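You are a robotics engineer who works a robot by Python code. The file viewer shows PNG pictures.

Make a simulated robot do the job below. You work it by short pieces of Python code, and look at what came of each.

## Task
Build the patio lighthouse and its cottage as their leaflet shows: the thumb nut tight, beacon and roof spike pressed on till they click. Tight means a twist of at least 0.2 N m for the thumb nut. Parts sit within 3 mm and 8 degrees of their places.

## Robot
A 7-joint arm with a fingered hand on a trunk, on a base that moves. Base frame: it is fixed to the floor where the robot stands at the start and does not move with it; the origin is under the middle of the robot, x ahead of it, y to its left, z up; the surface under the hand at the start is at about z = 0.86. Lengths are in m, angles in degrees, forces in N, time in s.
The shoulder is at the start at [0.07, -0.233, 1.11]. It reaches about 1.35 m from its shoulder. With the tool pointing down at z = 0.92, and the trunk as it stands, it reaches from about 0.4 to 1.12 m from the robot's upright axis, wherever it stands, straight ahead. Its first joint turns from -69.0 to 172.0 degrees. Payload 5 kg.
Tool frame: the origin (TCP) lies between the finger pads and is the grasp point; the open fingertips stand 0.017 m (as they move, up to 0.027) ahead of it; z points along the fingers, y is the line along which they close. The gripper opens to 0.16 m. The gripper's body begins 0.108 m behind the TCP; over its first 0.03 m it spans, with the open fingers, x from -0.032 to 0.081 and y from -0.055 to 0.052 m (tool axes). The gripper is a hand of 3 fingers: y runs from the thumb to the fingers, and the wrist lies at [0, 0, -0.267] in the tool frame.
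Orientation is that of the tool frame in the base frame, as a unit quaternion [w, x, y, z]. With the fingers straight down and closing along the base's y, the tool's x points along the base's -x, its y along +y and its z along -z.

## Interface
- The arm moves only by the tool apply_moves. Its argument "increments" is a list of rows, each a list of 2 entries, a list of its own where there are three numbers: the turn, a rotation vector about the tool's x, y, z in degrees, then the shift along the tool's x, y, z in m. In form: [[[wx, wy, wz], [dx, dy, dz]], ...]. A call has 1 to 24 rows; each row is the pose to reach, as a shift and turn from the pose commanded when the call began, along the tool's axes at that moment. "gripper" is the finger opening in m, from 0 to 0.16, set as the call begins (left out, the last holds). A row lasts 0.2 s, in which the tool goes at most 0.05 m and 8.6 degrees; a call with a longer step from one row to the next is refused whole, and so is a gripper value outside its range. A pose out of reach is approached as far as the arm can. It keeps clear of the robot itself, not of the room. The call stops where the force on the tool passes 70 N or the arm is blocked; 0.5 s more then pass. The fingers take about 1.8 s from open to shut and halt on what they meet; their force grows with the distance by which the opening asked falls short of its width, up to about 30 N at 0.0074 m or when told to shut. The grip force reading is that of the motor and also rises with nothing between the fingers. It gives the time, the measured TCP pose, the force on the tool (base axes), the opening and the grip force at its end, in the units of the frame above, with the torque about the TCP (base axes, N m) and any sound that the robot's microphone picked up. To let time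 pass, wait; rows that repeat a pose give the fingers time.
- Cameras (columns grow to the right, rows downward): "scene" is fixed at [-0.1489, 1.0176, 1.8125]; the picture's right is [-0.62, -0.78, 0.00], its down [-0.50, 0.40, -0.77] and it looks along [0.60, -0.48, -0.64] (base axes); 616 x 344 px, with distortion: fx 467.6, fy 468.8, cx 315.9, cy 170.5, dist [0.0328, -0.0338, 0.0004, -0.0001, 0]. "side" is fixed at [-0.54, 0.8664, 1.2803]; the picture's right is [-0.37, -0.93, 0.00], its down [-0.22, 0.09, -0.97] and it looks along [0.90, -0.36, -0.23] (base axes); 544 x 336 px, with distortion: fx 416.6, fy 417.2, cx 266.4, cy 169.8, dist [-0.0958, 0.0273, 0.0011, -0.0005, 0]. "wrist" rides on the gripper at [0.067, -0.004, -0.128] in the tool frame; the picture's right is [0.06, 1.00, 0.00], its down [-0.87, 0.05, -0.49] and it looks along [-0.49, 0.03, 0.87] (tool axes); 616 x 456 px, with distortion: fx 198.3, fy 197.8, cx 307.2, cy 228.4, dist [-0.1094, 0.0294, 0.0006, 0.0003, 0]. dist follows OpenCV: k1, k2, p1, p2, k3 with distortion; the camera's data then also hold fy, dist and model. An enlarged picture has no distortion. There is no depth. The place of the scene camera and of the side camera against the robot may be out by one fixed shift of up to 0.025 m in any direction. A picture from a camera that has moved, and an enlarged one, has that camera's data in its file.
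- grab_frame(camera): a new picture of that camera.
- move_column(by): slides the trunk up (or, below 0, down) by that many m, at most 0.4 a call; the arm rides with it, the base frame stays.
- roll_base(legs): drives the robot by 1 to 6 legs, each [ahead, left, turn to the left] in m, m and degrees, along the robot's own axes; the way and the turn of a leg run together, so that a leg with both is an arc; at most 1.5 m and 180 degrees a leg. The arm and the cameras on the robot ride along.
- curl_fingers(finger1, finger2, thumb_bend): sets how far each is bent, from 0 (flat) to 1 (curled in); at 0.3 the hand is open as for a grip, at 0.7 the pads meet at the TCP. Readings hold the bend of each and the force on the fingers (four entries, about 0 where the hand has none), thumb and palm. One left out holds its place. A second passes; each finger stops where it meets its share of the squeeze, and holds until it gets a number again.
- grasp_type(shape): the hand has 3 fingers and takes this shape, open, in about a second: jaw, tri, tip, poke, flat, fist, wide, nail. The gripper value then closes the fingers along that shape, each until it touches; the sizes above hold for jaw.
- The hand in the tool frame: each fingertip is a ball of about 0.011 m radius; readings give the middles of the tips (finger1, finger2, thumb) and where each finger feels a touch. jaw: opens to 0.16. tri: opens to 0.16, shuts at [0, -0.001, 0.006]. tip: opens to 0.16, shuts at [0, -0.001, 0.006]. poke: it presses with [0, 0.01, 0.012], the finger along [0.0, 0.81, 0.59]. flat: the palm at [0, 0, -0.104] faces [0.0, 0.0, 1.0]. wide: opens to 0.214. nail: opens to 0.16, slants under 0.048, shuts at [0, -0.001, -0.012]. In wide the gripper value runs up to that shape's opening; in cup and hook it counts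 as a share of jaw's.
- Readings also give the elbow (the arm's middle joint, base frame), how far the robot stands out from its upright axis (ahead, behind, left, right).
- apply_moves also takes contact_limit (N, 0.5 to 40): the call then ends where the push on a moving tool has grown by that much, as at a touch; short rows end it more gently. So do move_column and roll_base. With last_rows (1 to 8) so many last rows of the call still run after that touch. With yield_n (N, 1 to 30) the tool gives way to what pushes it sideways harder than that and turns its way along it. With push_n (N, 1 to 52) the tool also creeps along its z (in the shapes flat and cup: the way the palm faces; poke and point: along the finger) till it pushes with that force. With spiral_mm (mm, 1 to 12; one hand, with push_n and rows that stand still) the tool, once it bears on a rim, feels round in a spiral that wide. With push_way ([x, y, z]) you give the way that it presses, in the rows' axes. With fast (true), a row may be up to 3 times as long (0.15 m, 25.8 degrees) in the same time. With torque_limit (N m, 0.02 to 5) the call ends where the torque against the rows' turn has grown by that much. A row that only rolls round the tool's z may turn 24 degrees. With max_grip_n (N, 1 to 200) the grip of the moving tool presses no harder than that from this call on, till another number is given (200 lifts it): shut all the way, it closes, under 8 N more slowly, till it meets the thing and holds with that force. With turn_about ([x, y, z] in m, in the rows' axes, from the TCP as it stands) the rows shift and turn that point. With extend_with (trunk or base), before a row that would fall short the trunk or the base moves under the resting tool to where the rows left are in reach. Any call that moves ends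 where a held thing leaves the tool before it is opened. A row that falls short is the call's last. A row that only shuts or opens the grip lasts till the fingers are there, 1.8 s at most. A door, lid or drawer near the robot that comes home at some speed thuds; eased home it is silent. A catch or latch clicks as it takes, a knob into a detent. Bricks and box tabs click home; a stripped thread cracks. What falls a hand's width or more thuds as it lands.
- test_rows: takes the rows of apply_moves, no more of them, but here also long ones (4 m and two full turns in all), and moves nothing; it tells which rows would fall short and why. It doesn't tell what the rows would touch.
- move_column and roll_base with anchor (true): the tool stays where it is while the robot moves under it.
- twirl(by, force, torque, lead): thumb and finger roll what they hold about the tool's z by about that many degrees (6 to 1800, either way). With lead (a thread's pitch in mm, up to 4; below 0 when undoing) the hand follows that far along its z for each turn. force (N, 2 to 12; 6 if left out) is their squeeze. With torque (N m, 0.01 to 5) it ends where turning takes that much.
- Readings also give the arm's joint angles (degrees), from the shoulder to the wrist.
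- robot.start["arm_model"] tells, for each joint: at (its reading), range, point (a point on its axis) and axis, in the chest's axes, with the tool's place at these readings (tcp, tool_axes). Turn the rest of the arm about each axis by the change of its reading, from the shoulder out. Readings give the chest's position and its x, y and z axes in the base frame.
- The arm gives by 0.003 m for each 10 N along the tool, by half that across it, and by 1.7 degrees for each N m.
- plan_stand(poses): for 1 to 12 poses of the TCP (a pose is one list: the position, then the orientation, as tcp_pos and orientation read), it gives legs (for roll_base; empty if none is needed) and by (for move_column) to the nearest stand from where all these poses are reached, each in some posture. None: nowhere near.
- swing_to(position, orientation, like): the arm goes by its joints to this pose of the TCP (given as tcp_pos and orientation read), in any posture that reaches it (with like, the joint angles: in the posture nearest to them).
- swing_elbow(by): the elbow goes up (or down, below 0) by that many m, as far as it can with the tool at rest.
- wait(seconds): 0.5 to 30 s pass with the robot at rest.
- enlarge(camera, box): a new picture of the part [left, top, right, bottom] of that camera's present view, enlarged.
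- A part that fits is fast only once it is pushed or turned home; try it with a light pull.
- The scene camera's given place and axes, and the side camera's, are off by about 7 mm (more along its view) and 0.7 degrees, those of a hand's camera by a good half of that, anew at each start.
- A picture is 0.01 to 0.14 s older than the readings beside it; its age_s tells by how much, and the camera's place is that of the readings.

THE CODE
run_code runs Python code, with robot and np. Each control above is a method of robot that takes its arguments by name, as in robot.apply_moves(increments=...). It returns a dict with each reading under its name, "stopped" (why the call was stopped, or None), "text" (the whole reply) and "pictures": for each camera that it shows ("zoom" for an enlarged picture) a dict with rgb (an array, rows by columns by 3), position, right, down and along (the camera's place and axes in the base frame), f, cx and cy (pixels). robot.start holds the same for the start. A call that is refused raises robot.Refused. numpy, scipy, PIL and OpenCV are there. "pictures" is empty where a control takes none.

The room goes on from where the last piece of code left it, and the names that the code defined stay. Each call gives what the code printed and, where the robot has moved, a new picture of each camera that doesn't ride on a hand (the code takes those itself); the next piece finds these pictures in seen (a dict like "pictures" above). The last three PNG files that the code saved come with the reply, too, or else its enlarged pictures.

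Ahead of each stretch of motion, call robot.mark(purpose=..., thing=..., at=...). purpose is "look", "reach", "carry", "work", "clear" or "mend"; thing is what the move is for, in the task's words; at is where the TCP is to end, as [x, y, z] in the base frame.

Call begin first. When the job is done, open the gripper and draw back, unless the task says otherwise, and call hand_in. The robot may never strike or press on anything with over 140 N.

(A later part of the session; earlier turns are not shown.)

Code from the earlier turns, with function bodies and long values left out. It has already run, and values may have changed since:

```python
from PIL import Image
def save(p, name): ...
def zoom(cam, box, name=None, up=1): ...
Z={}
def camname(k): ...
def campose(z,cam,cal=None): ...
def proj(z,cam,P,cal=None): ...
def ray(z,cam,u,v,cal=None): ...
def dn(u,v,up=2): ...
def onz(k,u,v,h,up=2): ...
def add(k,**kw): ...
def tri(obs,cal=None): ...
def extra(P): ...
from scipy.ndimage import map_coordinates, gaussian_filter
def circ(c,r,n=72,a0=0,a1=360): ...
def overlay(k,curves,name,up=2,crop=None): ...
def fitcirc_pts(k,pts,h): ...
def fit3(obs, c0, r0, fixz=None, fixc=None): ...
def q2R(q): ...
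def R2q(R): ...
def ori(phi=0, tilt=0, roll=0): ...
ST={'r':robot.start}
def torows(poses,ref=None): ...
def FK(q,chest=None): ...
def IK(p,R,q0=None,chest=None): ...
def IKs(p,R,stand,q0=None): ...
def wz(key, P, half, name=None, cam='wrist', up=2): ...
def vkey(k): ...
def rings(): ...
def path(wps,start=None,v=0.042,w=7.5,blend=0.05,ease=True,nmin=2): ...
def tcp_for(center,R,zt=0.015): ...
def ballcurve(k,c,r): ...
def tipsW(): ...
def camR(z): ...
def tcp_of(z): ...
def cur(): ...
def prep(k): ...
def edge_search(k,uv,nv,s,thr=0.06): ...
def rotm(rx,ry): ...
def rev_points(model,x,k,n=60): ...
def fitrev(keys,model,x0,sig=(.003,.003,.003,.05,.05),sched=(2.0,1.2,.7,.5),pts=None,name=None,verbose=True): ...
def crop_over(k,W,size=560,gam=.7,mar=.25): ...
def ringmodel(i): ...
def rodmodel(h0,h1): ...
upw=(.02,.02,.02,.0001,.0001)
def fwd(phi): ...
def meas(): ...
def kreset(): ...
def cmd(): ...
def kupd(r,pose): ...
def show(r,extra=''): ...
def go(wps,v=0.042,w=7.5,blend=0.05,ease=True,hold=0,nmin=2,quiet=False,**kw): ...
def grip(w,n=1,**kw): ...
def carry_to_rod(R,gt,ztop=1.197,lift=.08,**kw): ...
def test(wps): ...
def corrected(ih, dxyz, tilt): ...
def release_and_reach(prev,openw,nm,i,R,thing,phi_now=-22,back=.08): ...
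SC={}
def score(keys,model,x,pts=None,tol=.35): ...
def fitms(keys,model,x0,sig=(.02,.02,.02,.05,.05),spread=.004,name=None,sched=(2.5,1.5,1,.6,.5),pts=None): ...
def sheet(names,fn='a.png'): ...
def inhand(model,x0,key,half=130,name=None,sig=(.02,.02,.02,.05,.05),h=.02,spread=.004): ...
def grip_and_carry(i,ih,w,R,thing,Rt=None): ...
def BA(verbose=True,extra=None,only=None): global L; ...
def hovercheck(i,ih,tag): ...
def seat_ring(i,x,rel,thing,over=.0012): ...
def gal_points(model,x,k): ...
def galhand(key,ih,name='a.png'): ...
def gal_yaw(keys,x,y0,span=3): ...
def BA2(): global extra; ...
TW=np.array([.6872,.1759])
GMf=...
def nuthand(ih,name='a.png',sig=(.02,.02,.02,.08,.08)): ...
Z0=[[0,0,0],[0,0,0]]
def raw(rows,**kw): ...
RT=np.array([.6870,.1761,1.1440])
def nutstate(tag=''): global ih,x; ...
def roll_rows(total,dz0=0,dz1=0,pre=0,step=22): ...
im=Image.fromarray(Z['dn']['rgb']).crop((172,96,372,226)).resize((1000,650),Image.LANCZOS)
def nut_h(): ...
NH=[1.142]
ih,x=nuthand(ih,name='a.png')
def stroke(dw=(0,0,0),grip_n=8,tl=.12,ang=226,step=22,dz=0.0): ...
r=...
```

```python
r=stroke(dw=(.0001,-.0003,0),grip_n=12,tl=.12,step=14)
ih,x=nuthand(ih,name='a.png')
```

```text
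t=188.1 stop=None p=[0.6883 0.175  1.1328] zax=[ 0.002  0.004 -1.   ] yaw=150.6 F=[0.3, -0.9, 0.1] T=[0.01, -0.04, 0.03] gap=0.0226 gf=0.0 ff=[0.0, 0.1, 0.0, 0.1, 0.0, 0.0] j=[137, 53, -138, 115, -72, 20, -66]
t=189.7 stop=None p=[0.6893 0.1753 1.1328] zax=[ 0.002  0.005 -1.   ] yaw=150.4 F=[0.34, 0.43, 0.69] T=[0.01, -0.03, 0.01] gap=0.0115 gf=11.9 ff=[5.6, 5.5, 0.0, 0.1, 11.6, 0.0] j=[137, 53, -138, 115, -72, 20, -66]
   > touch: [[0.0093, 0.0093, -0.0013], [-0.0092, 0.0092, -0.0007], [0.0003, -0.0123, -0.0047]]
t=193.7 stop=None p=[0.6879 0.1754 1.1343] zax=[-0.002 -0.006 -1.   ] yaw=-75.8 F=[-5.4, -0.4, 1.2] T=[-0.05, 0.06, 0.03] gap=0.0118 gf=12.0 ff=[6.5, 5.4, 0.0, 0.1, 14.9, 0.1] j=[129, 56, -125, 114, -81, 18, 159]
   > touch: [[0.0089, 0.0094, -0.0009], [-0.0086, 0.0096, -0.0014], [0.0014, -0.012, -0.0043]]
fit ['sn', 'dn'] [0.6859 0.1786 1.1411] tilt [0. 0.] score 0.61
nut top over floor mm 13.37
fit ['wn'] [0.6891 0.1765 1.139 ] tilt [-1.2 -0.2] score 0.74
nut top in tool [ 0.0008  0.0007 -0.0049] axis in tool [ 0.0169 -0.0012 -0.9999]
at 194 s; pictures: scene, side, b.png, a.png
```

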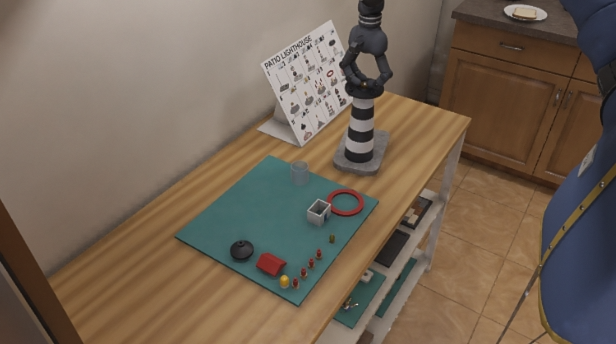

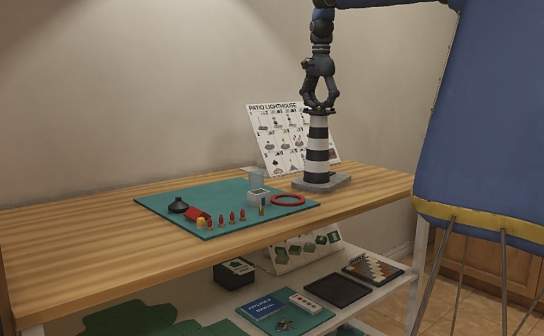

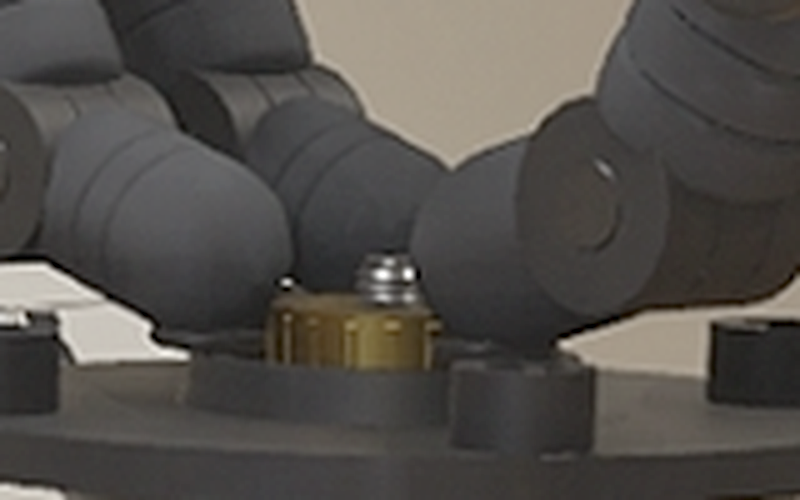

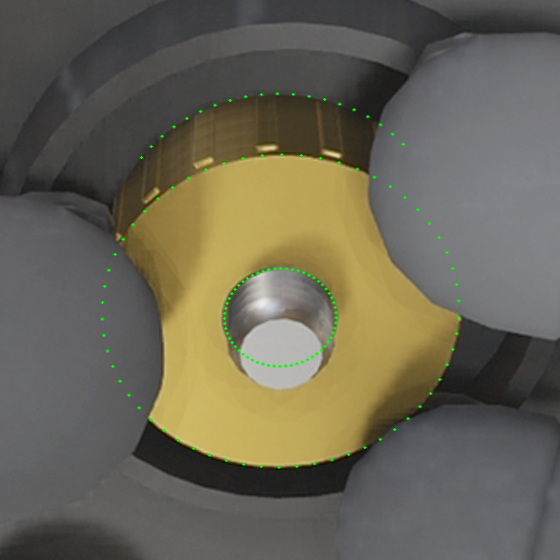

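```python
def nut_h():
    global ih,x
    ih,x=nuthand(ih,name=None,sig=upw)
    best=max((score(['wn'],[('c',.003,h,'all')],x,tol=.12),h) for h in np.arange(.001,.009,.00005))
    xr=fitrev(['wn'],[('c',.003,0,'all')],x[:3]+[0,0,best[1]],sig=(.00002,.00002,.002,.0001,.0001),sched=(.5,.3),verbose=False)
    print('rod over nut mm',round(best[1]*1000,2),round(best[0],2),round((xr[2]-x[2])*1000,2))
    wz('dn',RT,45,None,cam='side')
    im=Image.fromarray(Z['dn']['rgb']).crop((192,116,352,216)).resize((800,500),Image.LANCZOS); im.point(lambda v:int(255*(v/255)**.7)).save('b.png')
nut_h()
r=stroke(dw=(-.0003,0,0),grip_n=12,tl=.12,step=14)
ih,x=nuthand(ih,name='a.png')
```

```text
fit ['wn'] [0.6889 0.177  1.1401] tilt [-0. -0.] score 0.72
nut top in tool [ 0.0014  0.0007 -0.0059] axis in tool [-0.0047 -0.0035 -1.    ]
rod over nut mm 5.2 0.98 5.17
t=198.5 stop=None p=[0.6874 0.1753 1.1314] zax=[-0.001  0.003 -1.   ] yaw=150.2 F=[-0.8, -0.4, 0.4] T=[-0.02, -0.02, 0.0] gap=0.0247 gf=0.0 ff=[0.2, 0.1, 0.0, 0.0, 0.1, 0.0] j=[136, 53, -137, 115, -72, 20, -66]
t=200.0 stop=None p=[0.6868 0.1745 1.1315] zax=[-0.     0.003 -1.   ] yaw=149.9 F=[-0.4, 0.24, 0.71] T=[-0.05, 0.03, -0.03] gap=0.0122 gf=11.9 ff=[4.7, 5.7, 0.1, 0.0, 7.6, 0.0] j=[136, 53, -137, 115, -72, 20, -66]
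   > touch: [[0.0082, 0.0089, -0.0021], [-0.0099, 0.0073, -0.0024], [-0.0004, -0.0126, -0.0059]]
t=204.5 stop=stopped in row 18: the torque grew by the amount asked; the commanded pose is now the measured one p=[0.6888 0.1749 1.1316] zax=[-0.001  0.004 -1.   ] yaw=-75.8 F=[3.6, 0.6, -0.7] T=[-0.05, 0.01, 0.14] gap=0.0115 gf=11.7 ff=[7.5, 7.0, 0.0, 0.1, 9.3, 0.0] j=[128, 57, -124, 114, -81, 17, 158]
   > touch: [[0.0091, 0.0087, -0.0006], [-0.0108, 0.009, -0.0006], [0.0027, -0.0124, -0.0039]]
   > stopped in row 18: the torque grew by the amount asked; the commanded pose is now the measured one
fit ['wn'] [0.6892 0.1758 1.1374] tilt [-0. -0.] score 0.72
nut top in tool [ 0.0017  0.     -0.0059] axis in tool [ 0.0042 -0.0012 -1.    ]
rod over nut mm 5.95 1.0 5.93
fit ['wn'] [0.6894 0.1755 1.1365] tilt [-1.7 -0. ] score 0.72
nut top in tool [ 0.0013  0.0002 -0.005 ] axis in tool [ 0.033   0.0052 -0.9994]
at 204 s; pictures: scene, side, b.png, a.png
```

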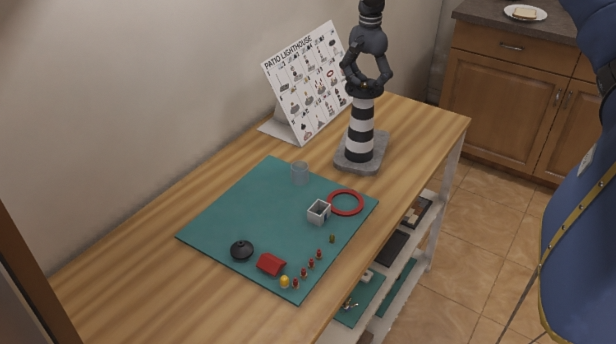

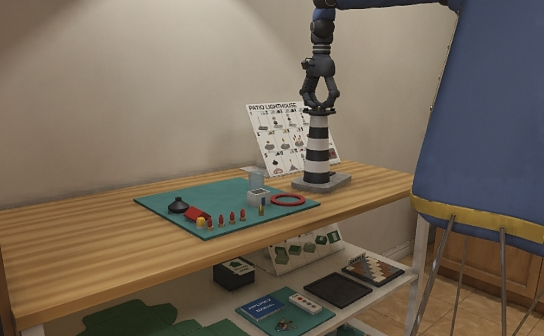

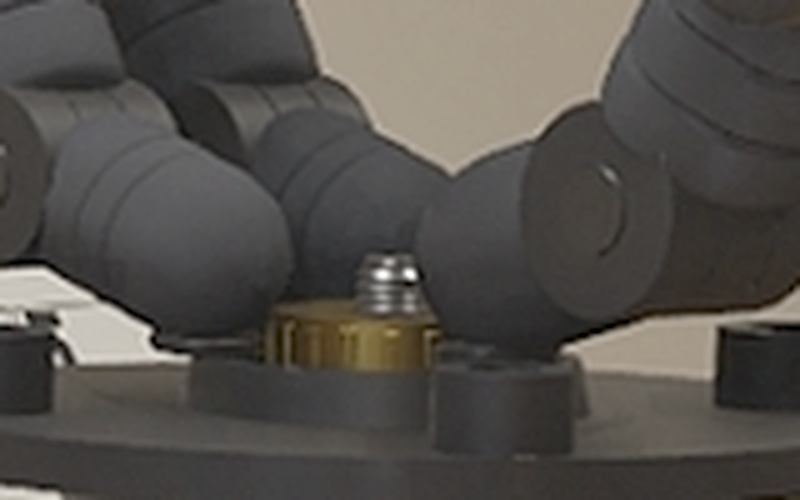

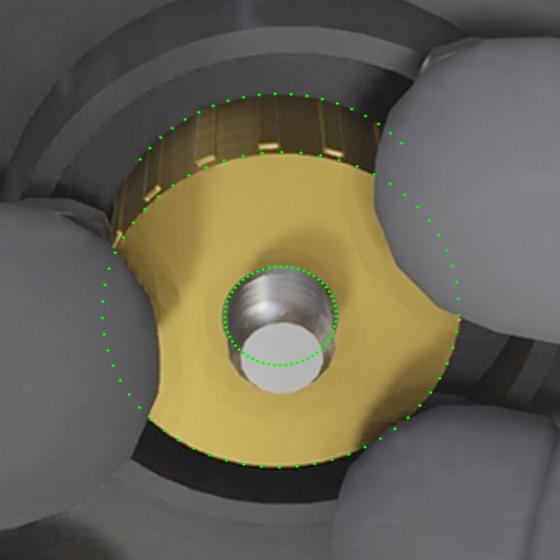

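```python
p,Rc=cmd(); d=np.array([.0006,-.0005,-.0006]); rows=roll_rows(-80,pre=2)
for i,row in enumerate(rows): row[1]=[float(a) for a in d*min(1,(i+1)/2)]
raw(rows,gripper=.024,max_grip_n=200)
nut_h()
r=raw([Z0]*4,gripper=0,max_grip_n=20)
ih,x=nuthand(ih,name='1')
r=raw([[[0,0,3.*(i+1)],[0,0,0]] for i in range(22)],torque_limit=.25)
nut_h(); ih,x=nuthand(ih,name='2'); sheet('12')
```

```text
t=207.3 stop=None p=[0.6882 0.1753 1.132 ] zax=[ 0.002 -0.002 -1.   ] yaw=4.3 F=[0.8, 0.4, 0.7] T=[0.01, -0.02, -0.06] gap=0.0241 gf=0.0 ff=[0.0, 0.0, 0.0, 0.0, 0.0, 0.1] j=[134, 55, -132, 115, -76, 19, 79]
fit ['wn'] [0.6872 0.1752 1.1382] tilt [ 0. -0.] score 0.89
nut top in tool [ 0.0015  0.0003 -0.0059] axis in tool [-0.0019 -0.002  -1.    ]
rod over nut mm 6.05 1.0 5.96
t=209.0 stop=None p=[0.6873 0.1752 1.1333] zax=[ 0.003 -0.002 -1.   ] yaw=4.3 F=[-0.17, -0.41, 0.96] T=[0.01, -0.03, 0.05] gap=0.0126 gf=18.1 ff=[6.3, 8.0, 0.0, 0.0, 13.9, 0.0] j=[134, 55, -132, 115, -76, 19, 79]
   > touch: [[0.0099, 0.0078, -0.0026], [-0.0089, 0.0089, -0.0018], [0.0013, -0.0136, -0.0021]]
fit ['wn'] [0.6878 0.1744 1.1372] tilt [ 0.4 -1.5] score 0.75
nut top in tool [ 0.0005  0.0003 -0.004 ] axis in tool [ 0.0241 -0.0064 -0.9997]
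t=216.0 stop=stopped in row 20: the torque grew by the amount asked; the commanded pose is now the measured one p=[0.6866 0.1773 1.1328] zax=[ 0.002 -0.004 -1.   ] yaw=-52.2 F=[-3.8, 5.9, 1.4] T=[-0.05, -0.06, 0.07] gap=0.0104 gf=19.8 ff=[18.9, 19.5, 0.1, 0.0, 16.8, 0.0] j=[131, 56, -129, 114, -78, 18, 136]
   > touch: [[0.0093, 0.0051, -0.0025], [-0.0098, 0.0116, -0.0009], [0.0004, -0.0124, -0.0032]]
   > stopped in row 20: the torque grew by the amount asked; the commanded pose is now the measured one
fit ['wn'] [0.6884 0.1759 1.1383] tilt [-0. -0.] score 0.64
nut top in tool [-0.0017  0.0008 -0.0056] axis in tool [-0.0037 -0.001  -1.    ]
rod over nut mm 6.05 0.95 6.07
fit ['wn'] [0.6889 0.1753 1.137 ] tilt [-0.8 -1.2] score 0.66
nut top in tool [-0.0024  0.0009 -0.0043] axis in tool [ 0.0199 -0.0084 -0.9998]
at 216 s; pictures: scene, side, b.png, a.png
```

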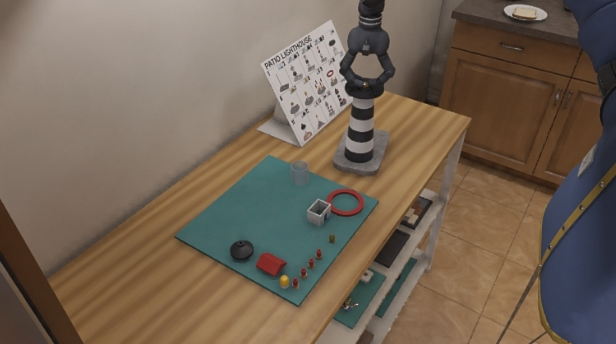

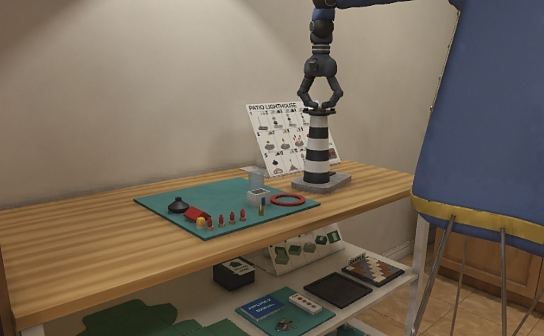

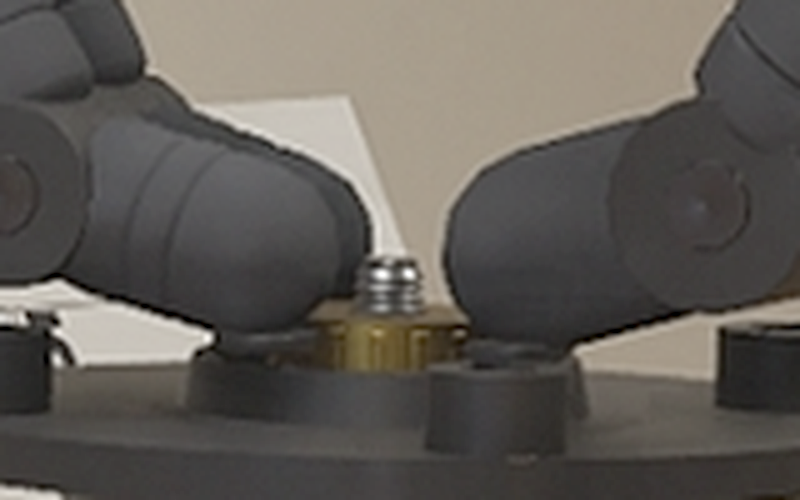

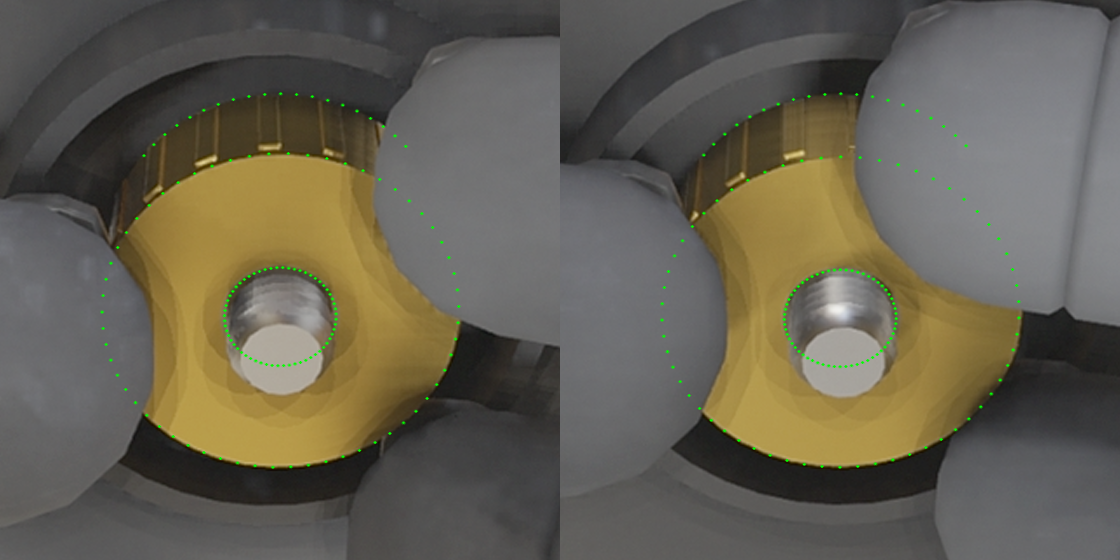

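```python
def gal_now():
    wz('dn',[*TW,1.13],45,None,cam='side'); wz('sn',[*TW,1.13],52,None,cam='scene')
    xg=fitms(['sn','dn'],dict(GMf,yaw=GY[-1]),[.6889,.1758,1.1276],sig=(.002,.002,.002,.003,.003),pts=gal_points,spread=.001,sched=(1.5,1,.6,.5))
    y,s=gal_yaw(['sn'],xg,GY[-1],span=6); GY.append(y); print('gallery yaw',round(y,1),round(s,2)); return xg
GY=[-13.]; gal_now()
p,Rc=cmd(); d=np.array([-.0022,.0003,-.0009]); rows=roll_rows(-56,pre=2)
for i,row in enumerate(rows): row[1]=[float(a) for a in d*min(1,(i+1)/2)]
raw(rows,gripper=.024,max_grip_n=200)
nut_h()
```

```text
fit ['sn', 'dn'] [0.6896 0.1761 1.1274] tilt [-0.  -0.7] score 0.51
gallery yaw -13.2 0.32
t=217.6 stop=None p=[0.6875 0.1739 1.1331] zax=[-0.001 -0.001 -1.   ] yaw=3.6 F=[0.0, 0.0, 0.0] T=[-0.01, 0.0, 0.01] gap=0.0257 gf=0.1 ff=[0.1, 0.1, 0.1, 0.0, 0.0, 0.0] j=[133, 55, -131, 114, -77, 19, 80]
fit ['wn'] [0.6891 0.1772 1.1386] tilt [ 0. -0.] score 0.87
nut top in tool [-0.0012  0.0037 -0.0049] axis in tool [ 0.0017 -0.0006 -1.    ]
rod over nut mm 6.1 1.0 6.03
at 218 s; pictures: scene, side, b.png
```

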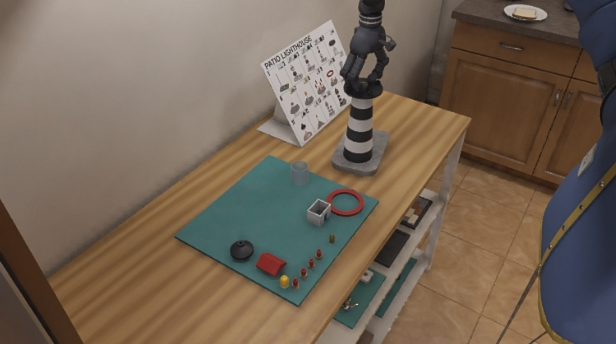

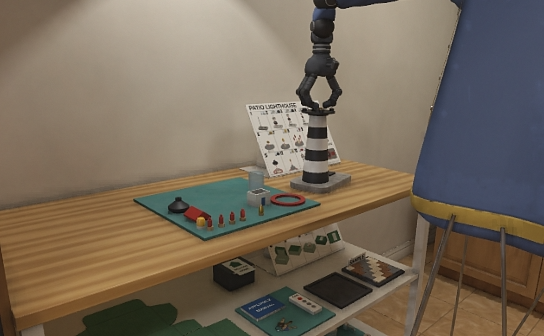

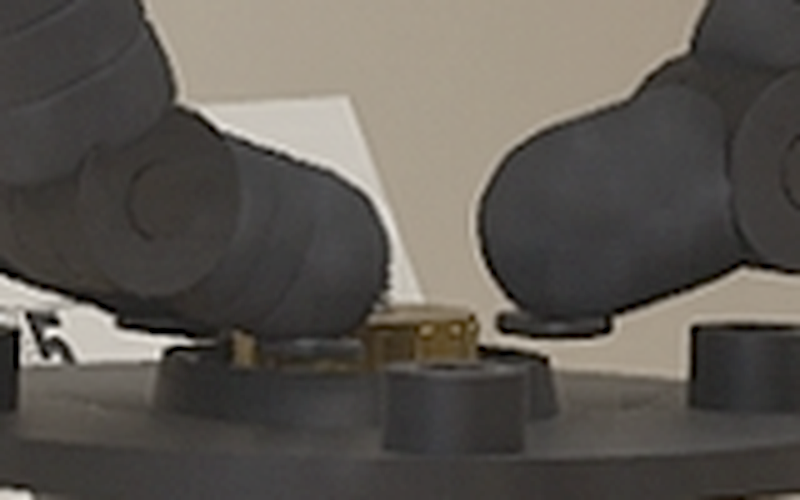

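```python
Z['s4b']=zoom('scene',[325,115,400,180],'a.png',2)
Z['d1b']=zoom('side',[280,100,360,195],'b.png',2)
wz('wt1',[*TW,1.10],170,'c.png')
GY.append(-13); xg=gal_now()
```

```text
fit ['sn', 'dn'] [0.6907 0.1765 1.1277] tilt [-0.6 -0.7] score 0.45
gallery yaw -16.4 0.31
at 218 s; pictures: a.png, b.png, c.png
```

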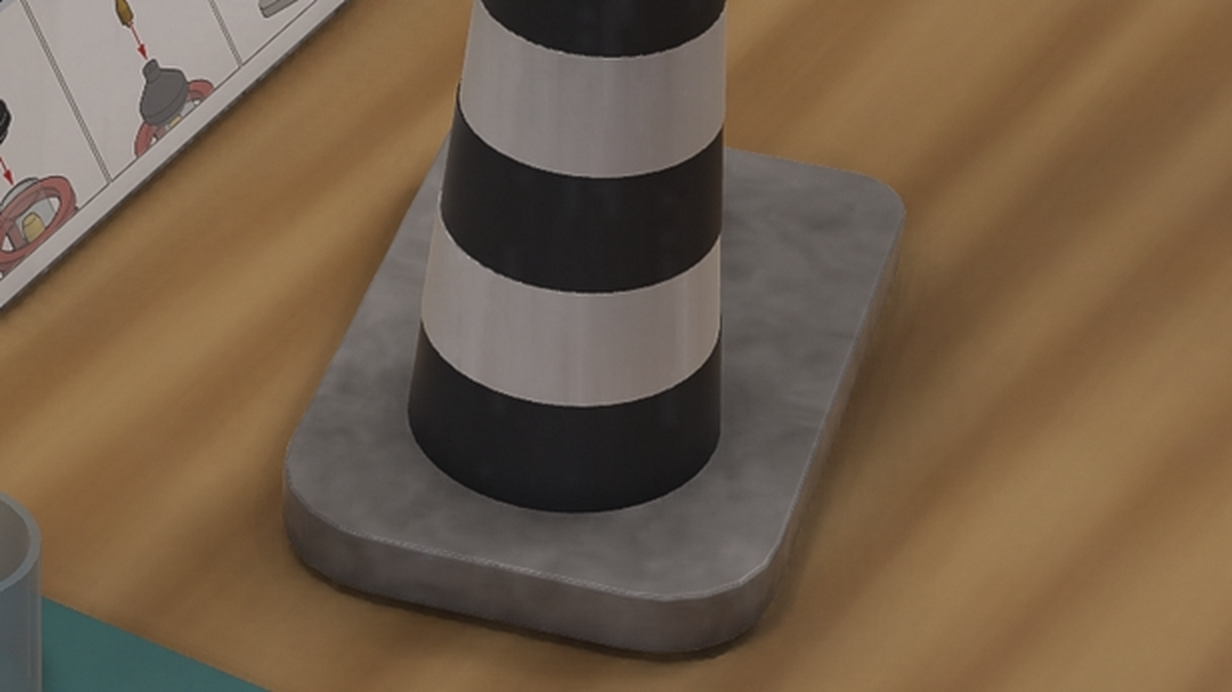

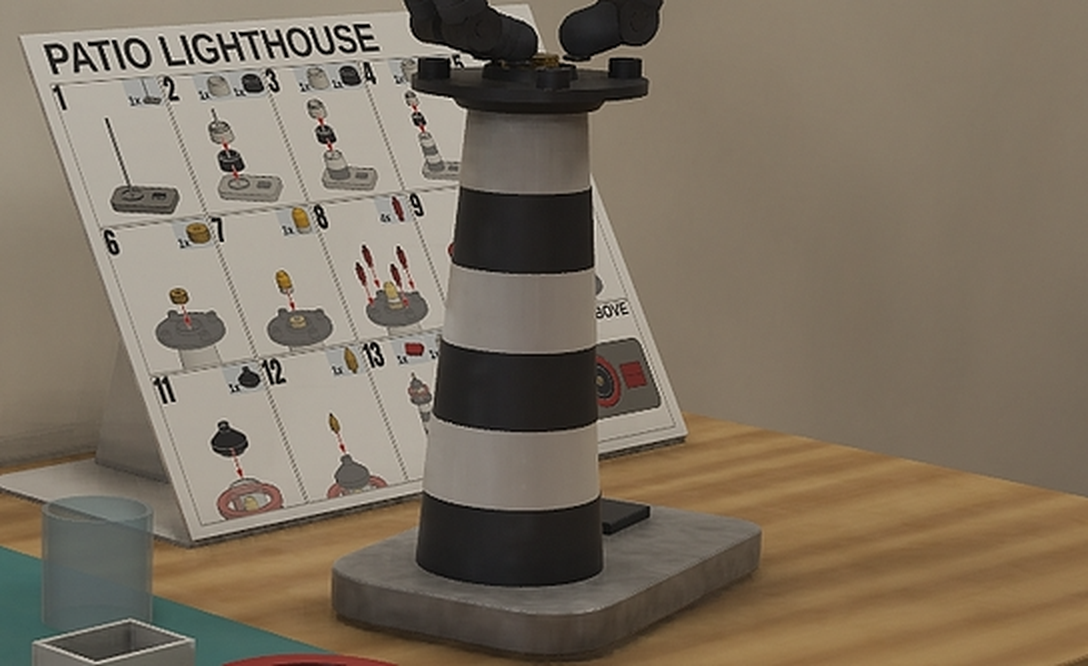

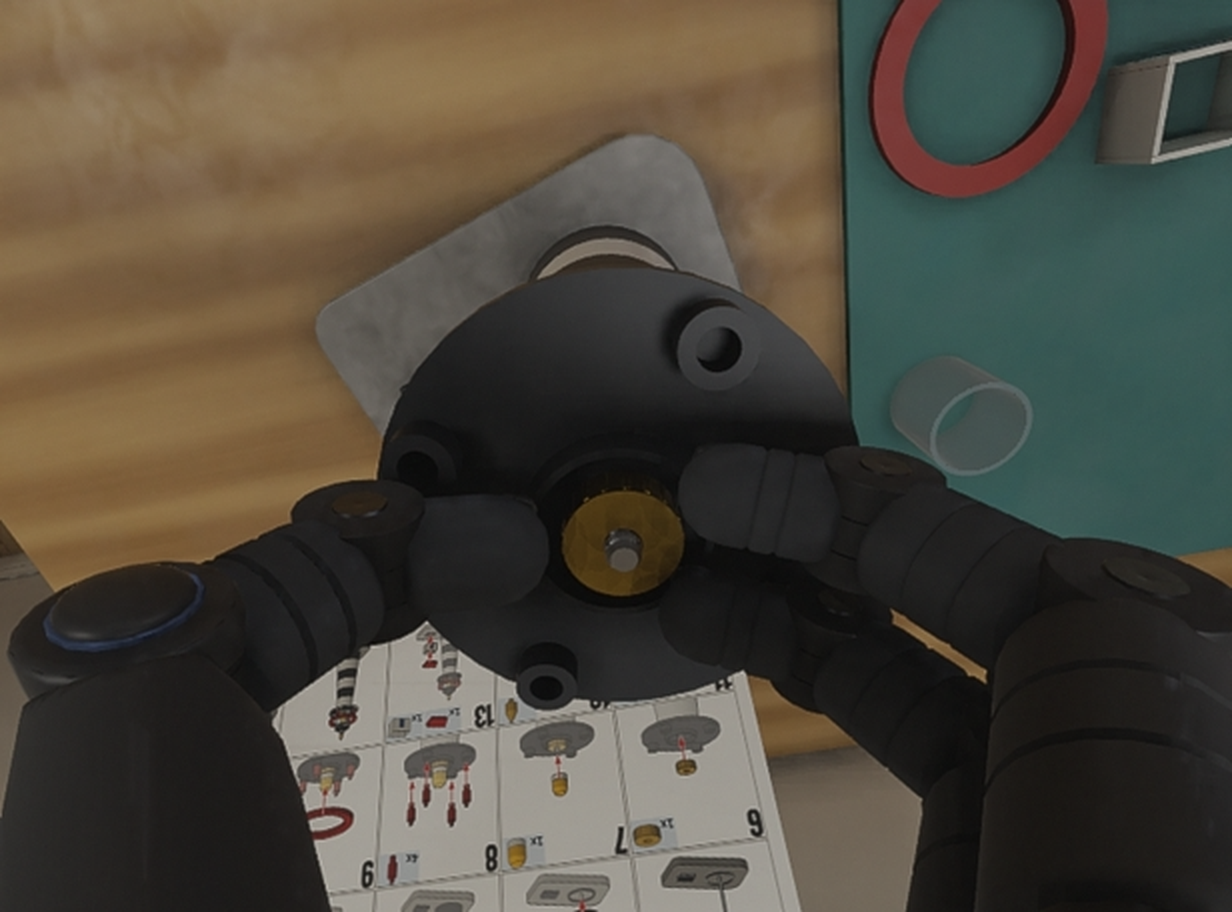

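```python
p,Rc=cmd(); go([(p+Rc@[-.0022,.0030,.0002],Rc)],v=.002,quiet=True)
ih,x=nuthand(np.array([.001,.0007,-.005]),name=None,sig=upw)
r=grip(.0062,n=3); print(r['fingertips'])
ih,x=nuthand(ih,name='1',sig=upw)
if np.hypot(*r['mean force'][:2])<5:
    r=raw([[[0,0,3.*(i+1)],[0,0,0]] for i in range(14)],torque_limit=.33); print(r['fingertips'])
    nut_h(); ih,x=nuthand(ih,name='2',sig=upw); sheet('12')
```

```text
err mm [0.3 0.1 0.4] deg [-0.17 -0.12 -0.06]
fit ['wn'] [0.6897 0.178  1.1392] tilt [ 0. -0.] score 0.89
nut top in tool [ 0.0011  0.001  -0.0052] axis in tool [-0.0039 -0.0066 -1.    ]
t=220.1 stop=None p=[0.6898 0.1767 1.1335] zax=[ 0.005 -0.009 -1.   ] yaw=3.4 F=[0.5, -0.97, 0.93] T=[-0.07, -0.02, -0.1] gap=0.013 gf=28.6 ff=[13.0, 12.0, 0.0, 0.0, 24.5, 0.1] j=[133, 54, -131, 114, -77, 19, 80]
   > touch: [[0.0094, 0.0104, -0.0015], [-0.0088, 0.0097, -0.0018], [-0.0034, -0.0128, -0.0022]]
[[0.0147, 0.0167, -0.0115], [-0.0149, 0.0174, -0.0106], [0.0003, -0.0195, -0.0131]]
fit ['wn'] [0.6892 0.1778 1.1372] tilt [ 0. -0.] score 0.76
nut top in tool [ 0.0008  0.0013 -0.004 ] axis in tool [-0.0043 -0.0088 -1.    ]
t=224.0 stop=stopped in row 10: the torque grew by the amount asked; the commanded pose is now the measured one p=[0.688  0.1786 1.1344] zax=[ 0.003 -0.004 -1.   ] yaw=-19.7 F=[-1.8, 1.1, -0.1] T=[0.0, -0.04, 0.06] gap=0.0117 gf=20.9 ff=[11.3, 14.1, 0.0, 0.0, 16.4, 0.1] j=[132, 55, -130, 114, -77, 18, 103]
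   > touch: [[0.0094, 0.0077, -0.0027], [-0.008, 0.0111, -0.0007], [0.0019, -0.012, -0.0022]]
   > stopped in row 10: the torque grew by the amount asked; the commanded pose is now the measured one
[[0.0147, 0.0159, -0.0119], [-0.0159, 0.0176, -0.0108], [0.0003, -0.0195, -0.0131]]
fit ['wn'] [0.6894 0.1793 1.1395] tilt [-0. -0.] score 0.73
nut top in tool [-0.0004  0.0013 -0.0043] axis in tool [-0.0044 -0.003  -1.    ]
rod over nut mm 6.1 1.0 6.11
fit ['wn'] [0.6891 0.1793 1.1399] tilt [-0. -0.] score 0.71
nut top in tool [-0.0002  0.0011 -0.0047] axis in tool [-0.0044 -0.003  -1.    ]
at 224 s; pictures: scene, side, b.png, a.png
```

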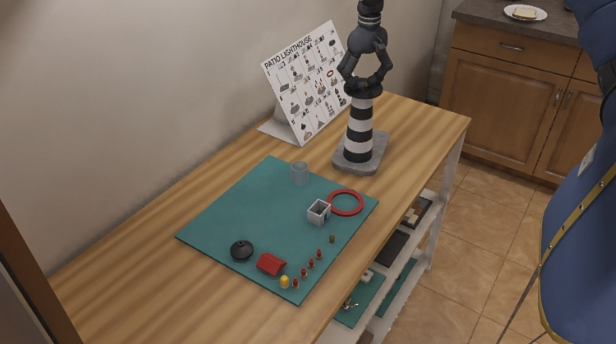

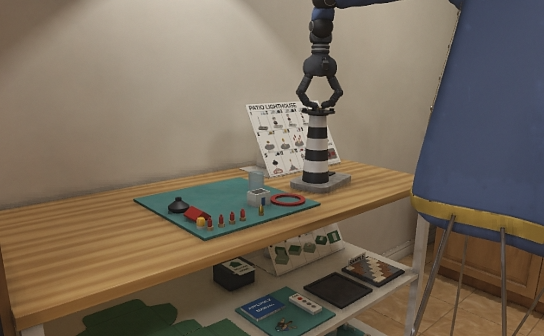

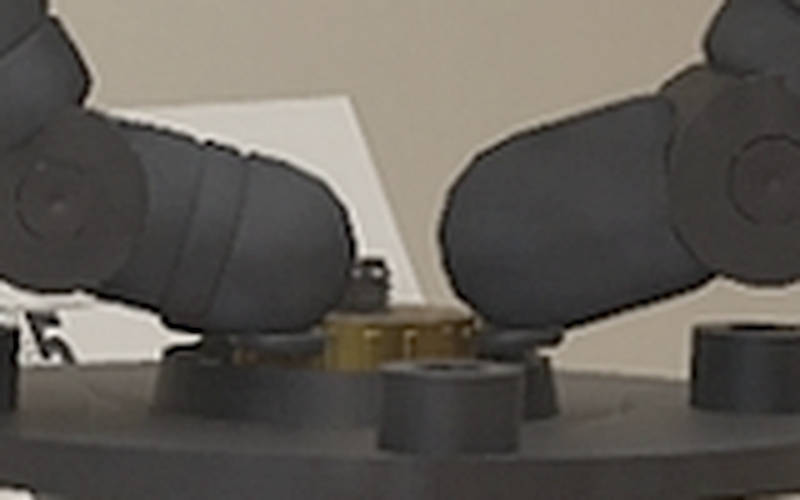

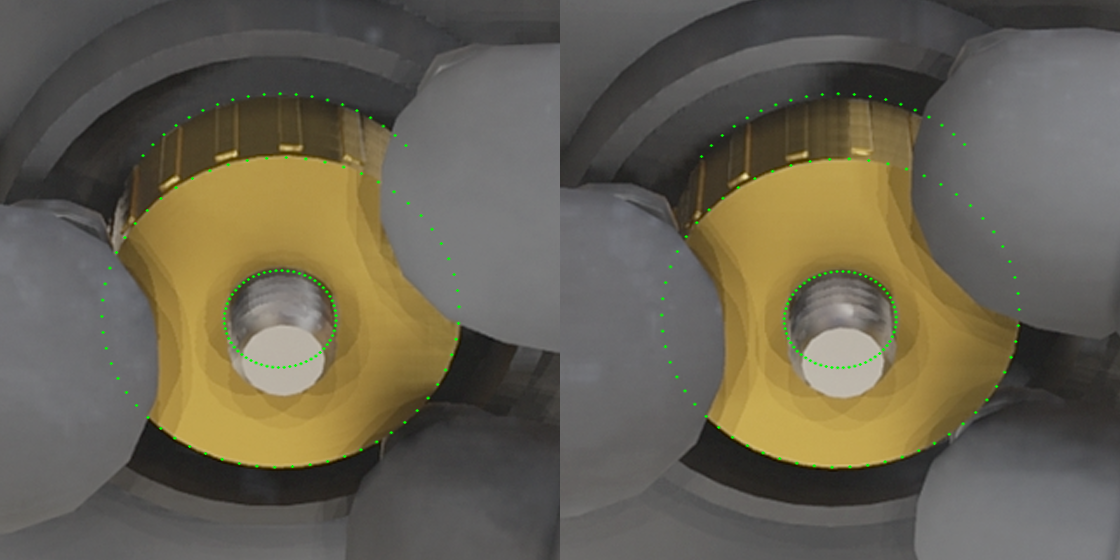

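```python
def ribphase(key='wn'):
    a=np.radians(np.arange(0,360,.25)); cp,_=campose(Z[key],'wrist'); a0=np.arctan2(cp[1]-x[1],cp[0]-x[0])
    a=a0+np.radians(np.arange(-40,20,.25)); P=np.c_[x[0]+.0136*np.cos(a),x[1]+.0136*np.sin(a),np.full(len(a),x[2]-.0009)]
    uv=proj(Z[key],'wrist',P); v=map_coordinates(Z[key]['rgb'].astype(float).mean(2),[uv[:,1],uv[:,0]],order=1); v-=gaussian_filter(v,40)
    return np.degrees(np.angle((v*np.exp(1j*18*a)).sum()))/18
print('rib phase',ribphase())
w=robot.wait(seconds=.5); print(w['wrist_torque'])
r=raw([[[0,0,2.5*(i+1)],[0,0,0]] for i in range(10)],torque_limit=.30); print(r['fingertips'])
nut_h(); ih,x=nuthand(ih,name='a.png',sig=upw); print('rib phase',ribphase())
```

```text
rib phase -2.758814629330646
[0.05, -0.03, 0.08]
t=228.0 stop=None p=[0.6878 0.1796 1.1339] zax=[ 0.005 -0.002 -1.   ] yaw=-44.3 F=[-5.5, 4.6, 0.1] T=[0.0, -0.09, 0.23] gap=0.0111 gf=19.9 ff=[13.1, 13.6, 0.1, 0.1, 15.2, 0.0] j=[131, 56, -128, 114, -78, 18, 128]
   > touch: [[0.0088, 0.0054, -0.0034], [-0.0092, 0.0142, -0.0009], [-0.0045, -0.0107, -0.0023]]
[[0.0147, 0.0124, -0.0118], [-0.0153, 0.0206, -0.0108], [-0.0004, -0.0189, -0.0134]]
fit ['wn'] [0.6922 0.1795 1.1381] tilt [-0. -0.] score 0.66
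nut top in tool [-0.002   0.0027 -0.0041] axis in tool [-0.0037  0.0015 -1.    ]
rod over nut mm 6.1 1.0 6.03
fit ['wn'] [0.6921 0.1796 1.1382] tilt [-0. -0.] score 0.68
nut top in tool [-0.0019  0.0027 -0.0042] axis in tool [-0.0037  0.0015 -1.    ]
rib phase -9.325990843611699
at 228 s; pictures: scene, side, b.png, a.png
```

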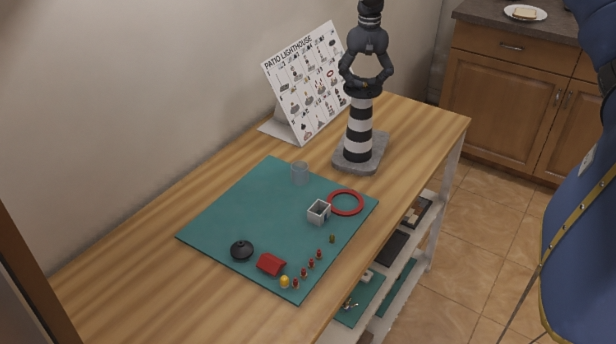

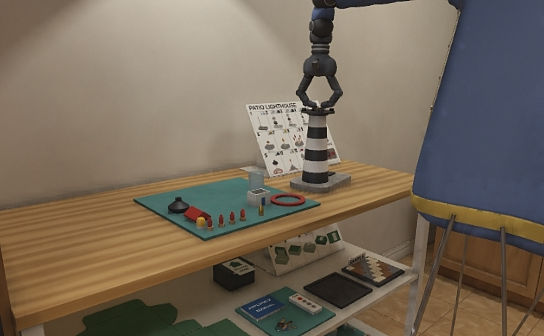

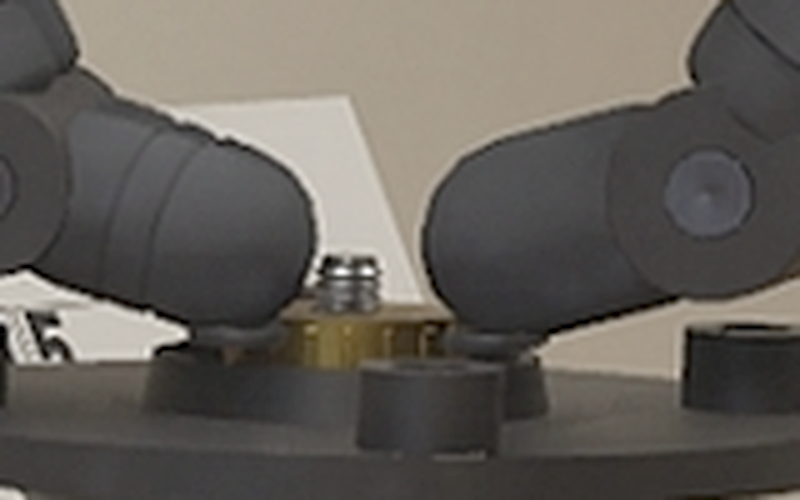

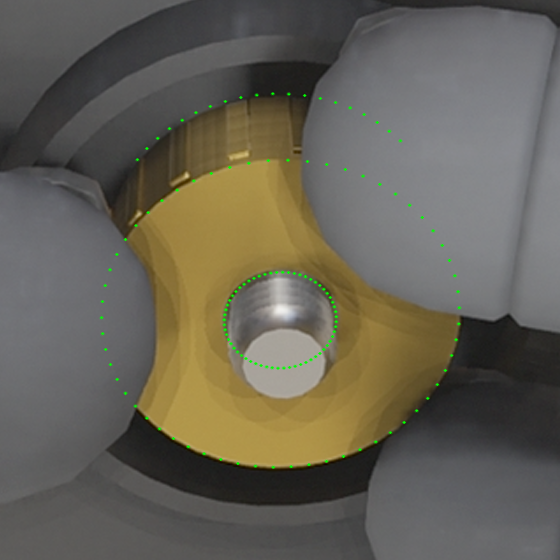

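```python
Ts=[]
for i in range(6):
    w=robot.wait(seconds=.5); Ts.append([*w['wrist_torque'],*w['mean force']]) if 'mean force' in w else Ts.append([*w['wrist_torque'],*w['wrist_force']])
print(np.array(Ts), w['touch'], w['finger forces'])
Z['s4b']=zoom('scene',[325,115,400,180],'a.png',2)
wz('sn',[*TW,1.13],52,'b.png',cam='scene')
```

```text
[[-0.02 -0.11  0.28 -5.9   4.37  0.23]
 [-0.03 -0.04  0.27 -6.22  4.92  0.05]
 [-0.02 -0.05  0.29 -6.04  4.49 -0.13]
 [ 0.   -0.08  0.24 -5.99  4.63  0.13]
 [ 0.01 -0.06  0.25 -6.13  4.52 -0.08]
 [ 0.03 -0.01  0.25 -5.72  5.38  0.33]] [[0.0088, 0.0049, -0.0025], [-0.0089, 0.0125, -0.001], [-0.0043, -0.0102, -0.0017]] [13.6, 13.2, 0.0, 0.0, 15.3, 0.0]
at 231 s; pictures: scene, side, a.png, b.png
```

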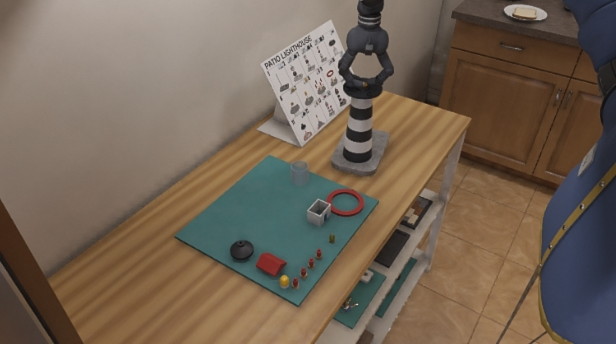

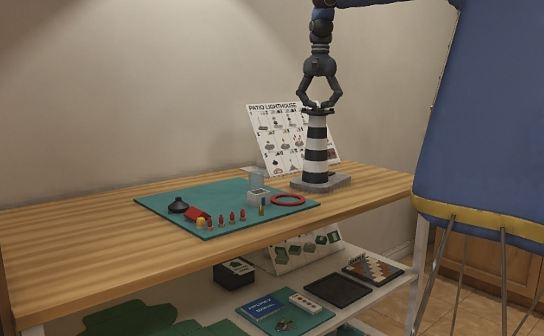

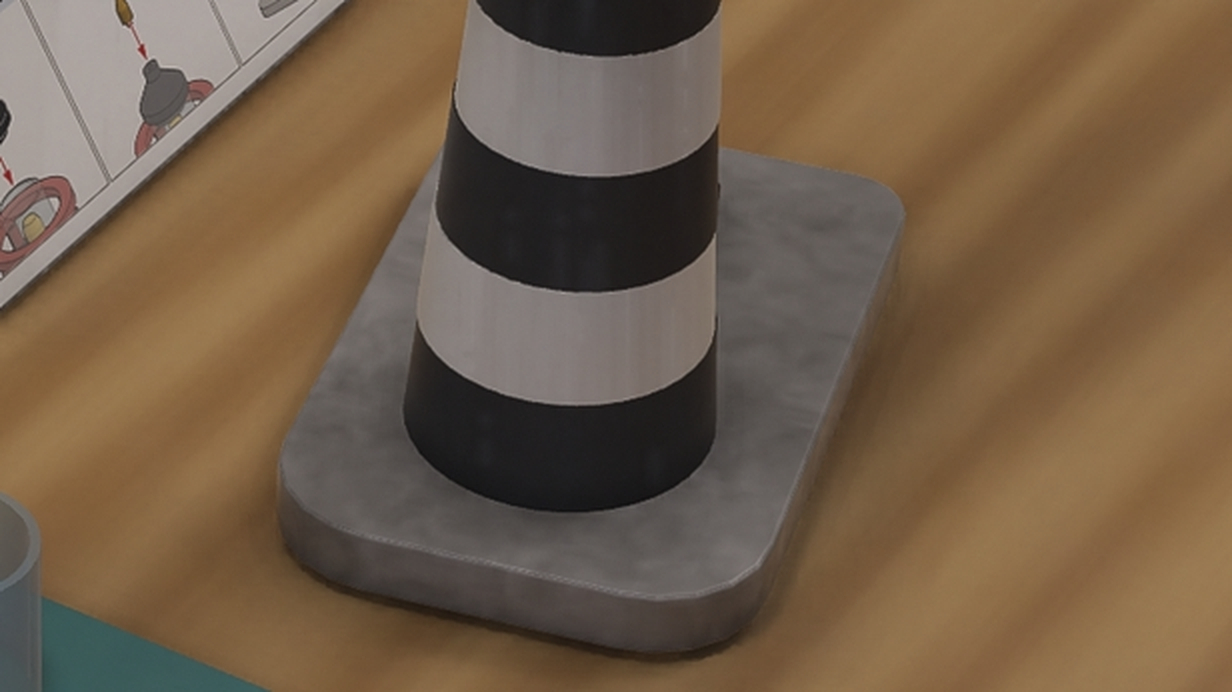

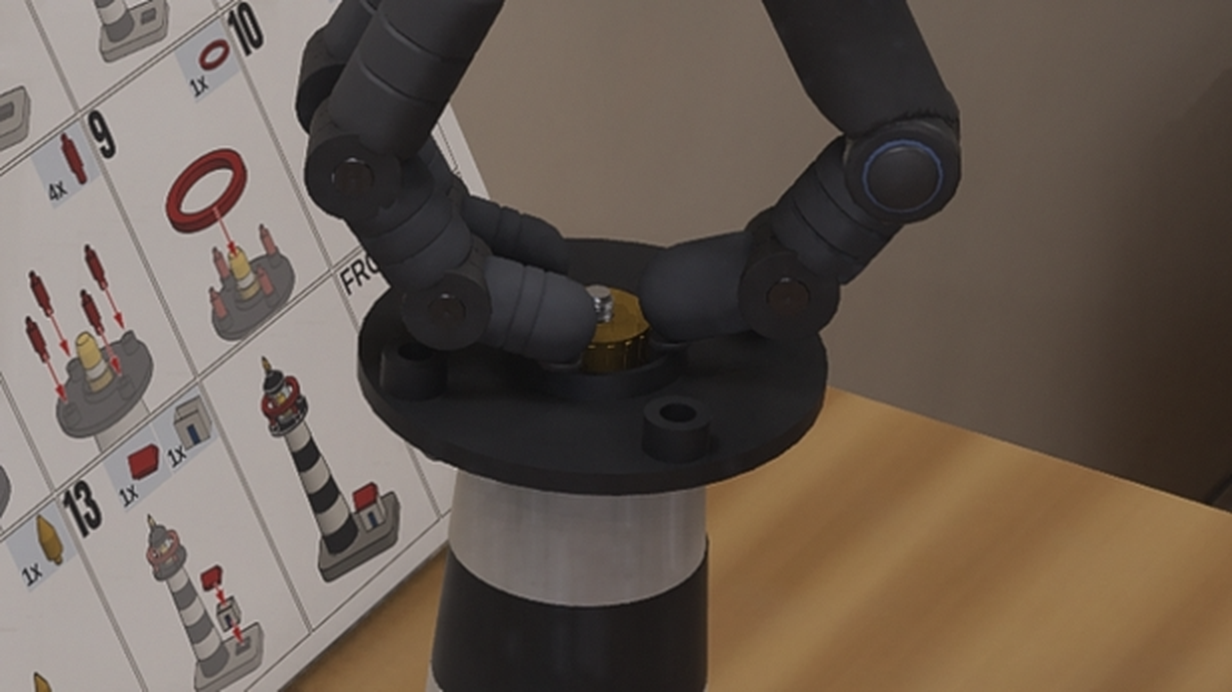

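```python
ST['r']=w; kreset(); p,Rc=cmd()
robot.mark(purpose='clear',thing='thumb nut',at=(p+[0,0,.045]).tolist())
r=grip(.03)
r=go([(p+[0,0,.045],Rc)],v=.02)
wz('wt1',[*TW,1.13],120,'a.png'); Z['s4b']=zoom('scene',[325,115,400,180],'b.png',2); wz('dn',[*TW,1.13],45,None,cam='side'); wz('sn',[*TW,1.13],52,None,cam='scene')
Z['d6b']=zoom('side',[280,150,370,205],'c.png',2)
best=[]
for y0 in (-14,-17,-20):
    xg=fitms(['sn','dn'],dict(GMf,yaw=y0),[.6915,.179,1.1276],sig=(.004,.004,.002,.003,.003),pts=gal_points,spread=.002,sched=(2,1.5,1,.6,.5)); best.append((SC['last'],y0,xg))
xg=max(best,key=lambda t:t[0])[2]; print(gal_yaw(['sn'],xg,-17,span=6))
```

```text
t=233.1 stop=None p=[0.6873 0.1802 1.1335] zax=[ 0.002  0.002 -1.   ] yaw=-44.1 F=[0.19, -0.01, -0.36] T=[0.02, -0.03, 0.0] gap=0.0289 gf=0.0 ff=[0.1, 0.0, 0.0, 0.1, 0.0, 0.0] j=[131, 56, -128, 114, -78, 18, 128]
t=234.4 stop=None p=[0.6888 0.1783 1.1774] zax=[ 0.    -0.008 -1.   ] yaw=-45.1 F=[-0.4, 0.0, 0.4] T=[-0.02, 0.01, 0.01] gap=0.0288 gf=0.0 ff=[0.0, 0.1, 0.0, 0.0, 0.1, 0.0] j=[136, 54, -131, 113, -79, 22, 128]
   err mm [ 0.4 -0.5 -0.5] deg [-0.19  0.03 -0.27]
fit ['sn', 'dn'] [0.6922 0.1795 1.1273] tilt [-0.2 -0.4] score 0.6
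fit ['sn', 'dn'] [0.692  0.1794 1.1275] tilt [-0.2 -0.5] score 0.64
fit ['sn', 'dn'] [0.692  0.1788 1.1266] tilt [-0.   0.4] score 0.58
(np.float64(-17.80000000000002), np.float64(0.5564516129032258))
at 234 s; pictures: scene, side, a.png, b.png, c.png
```

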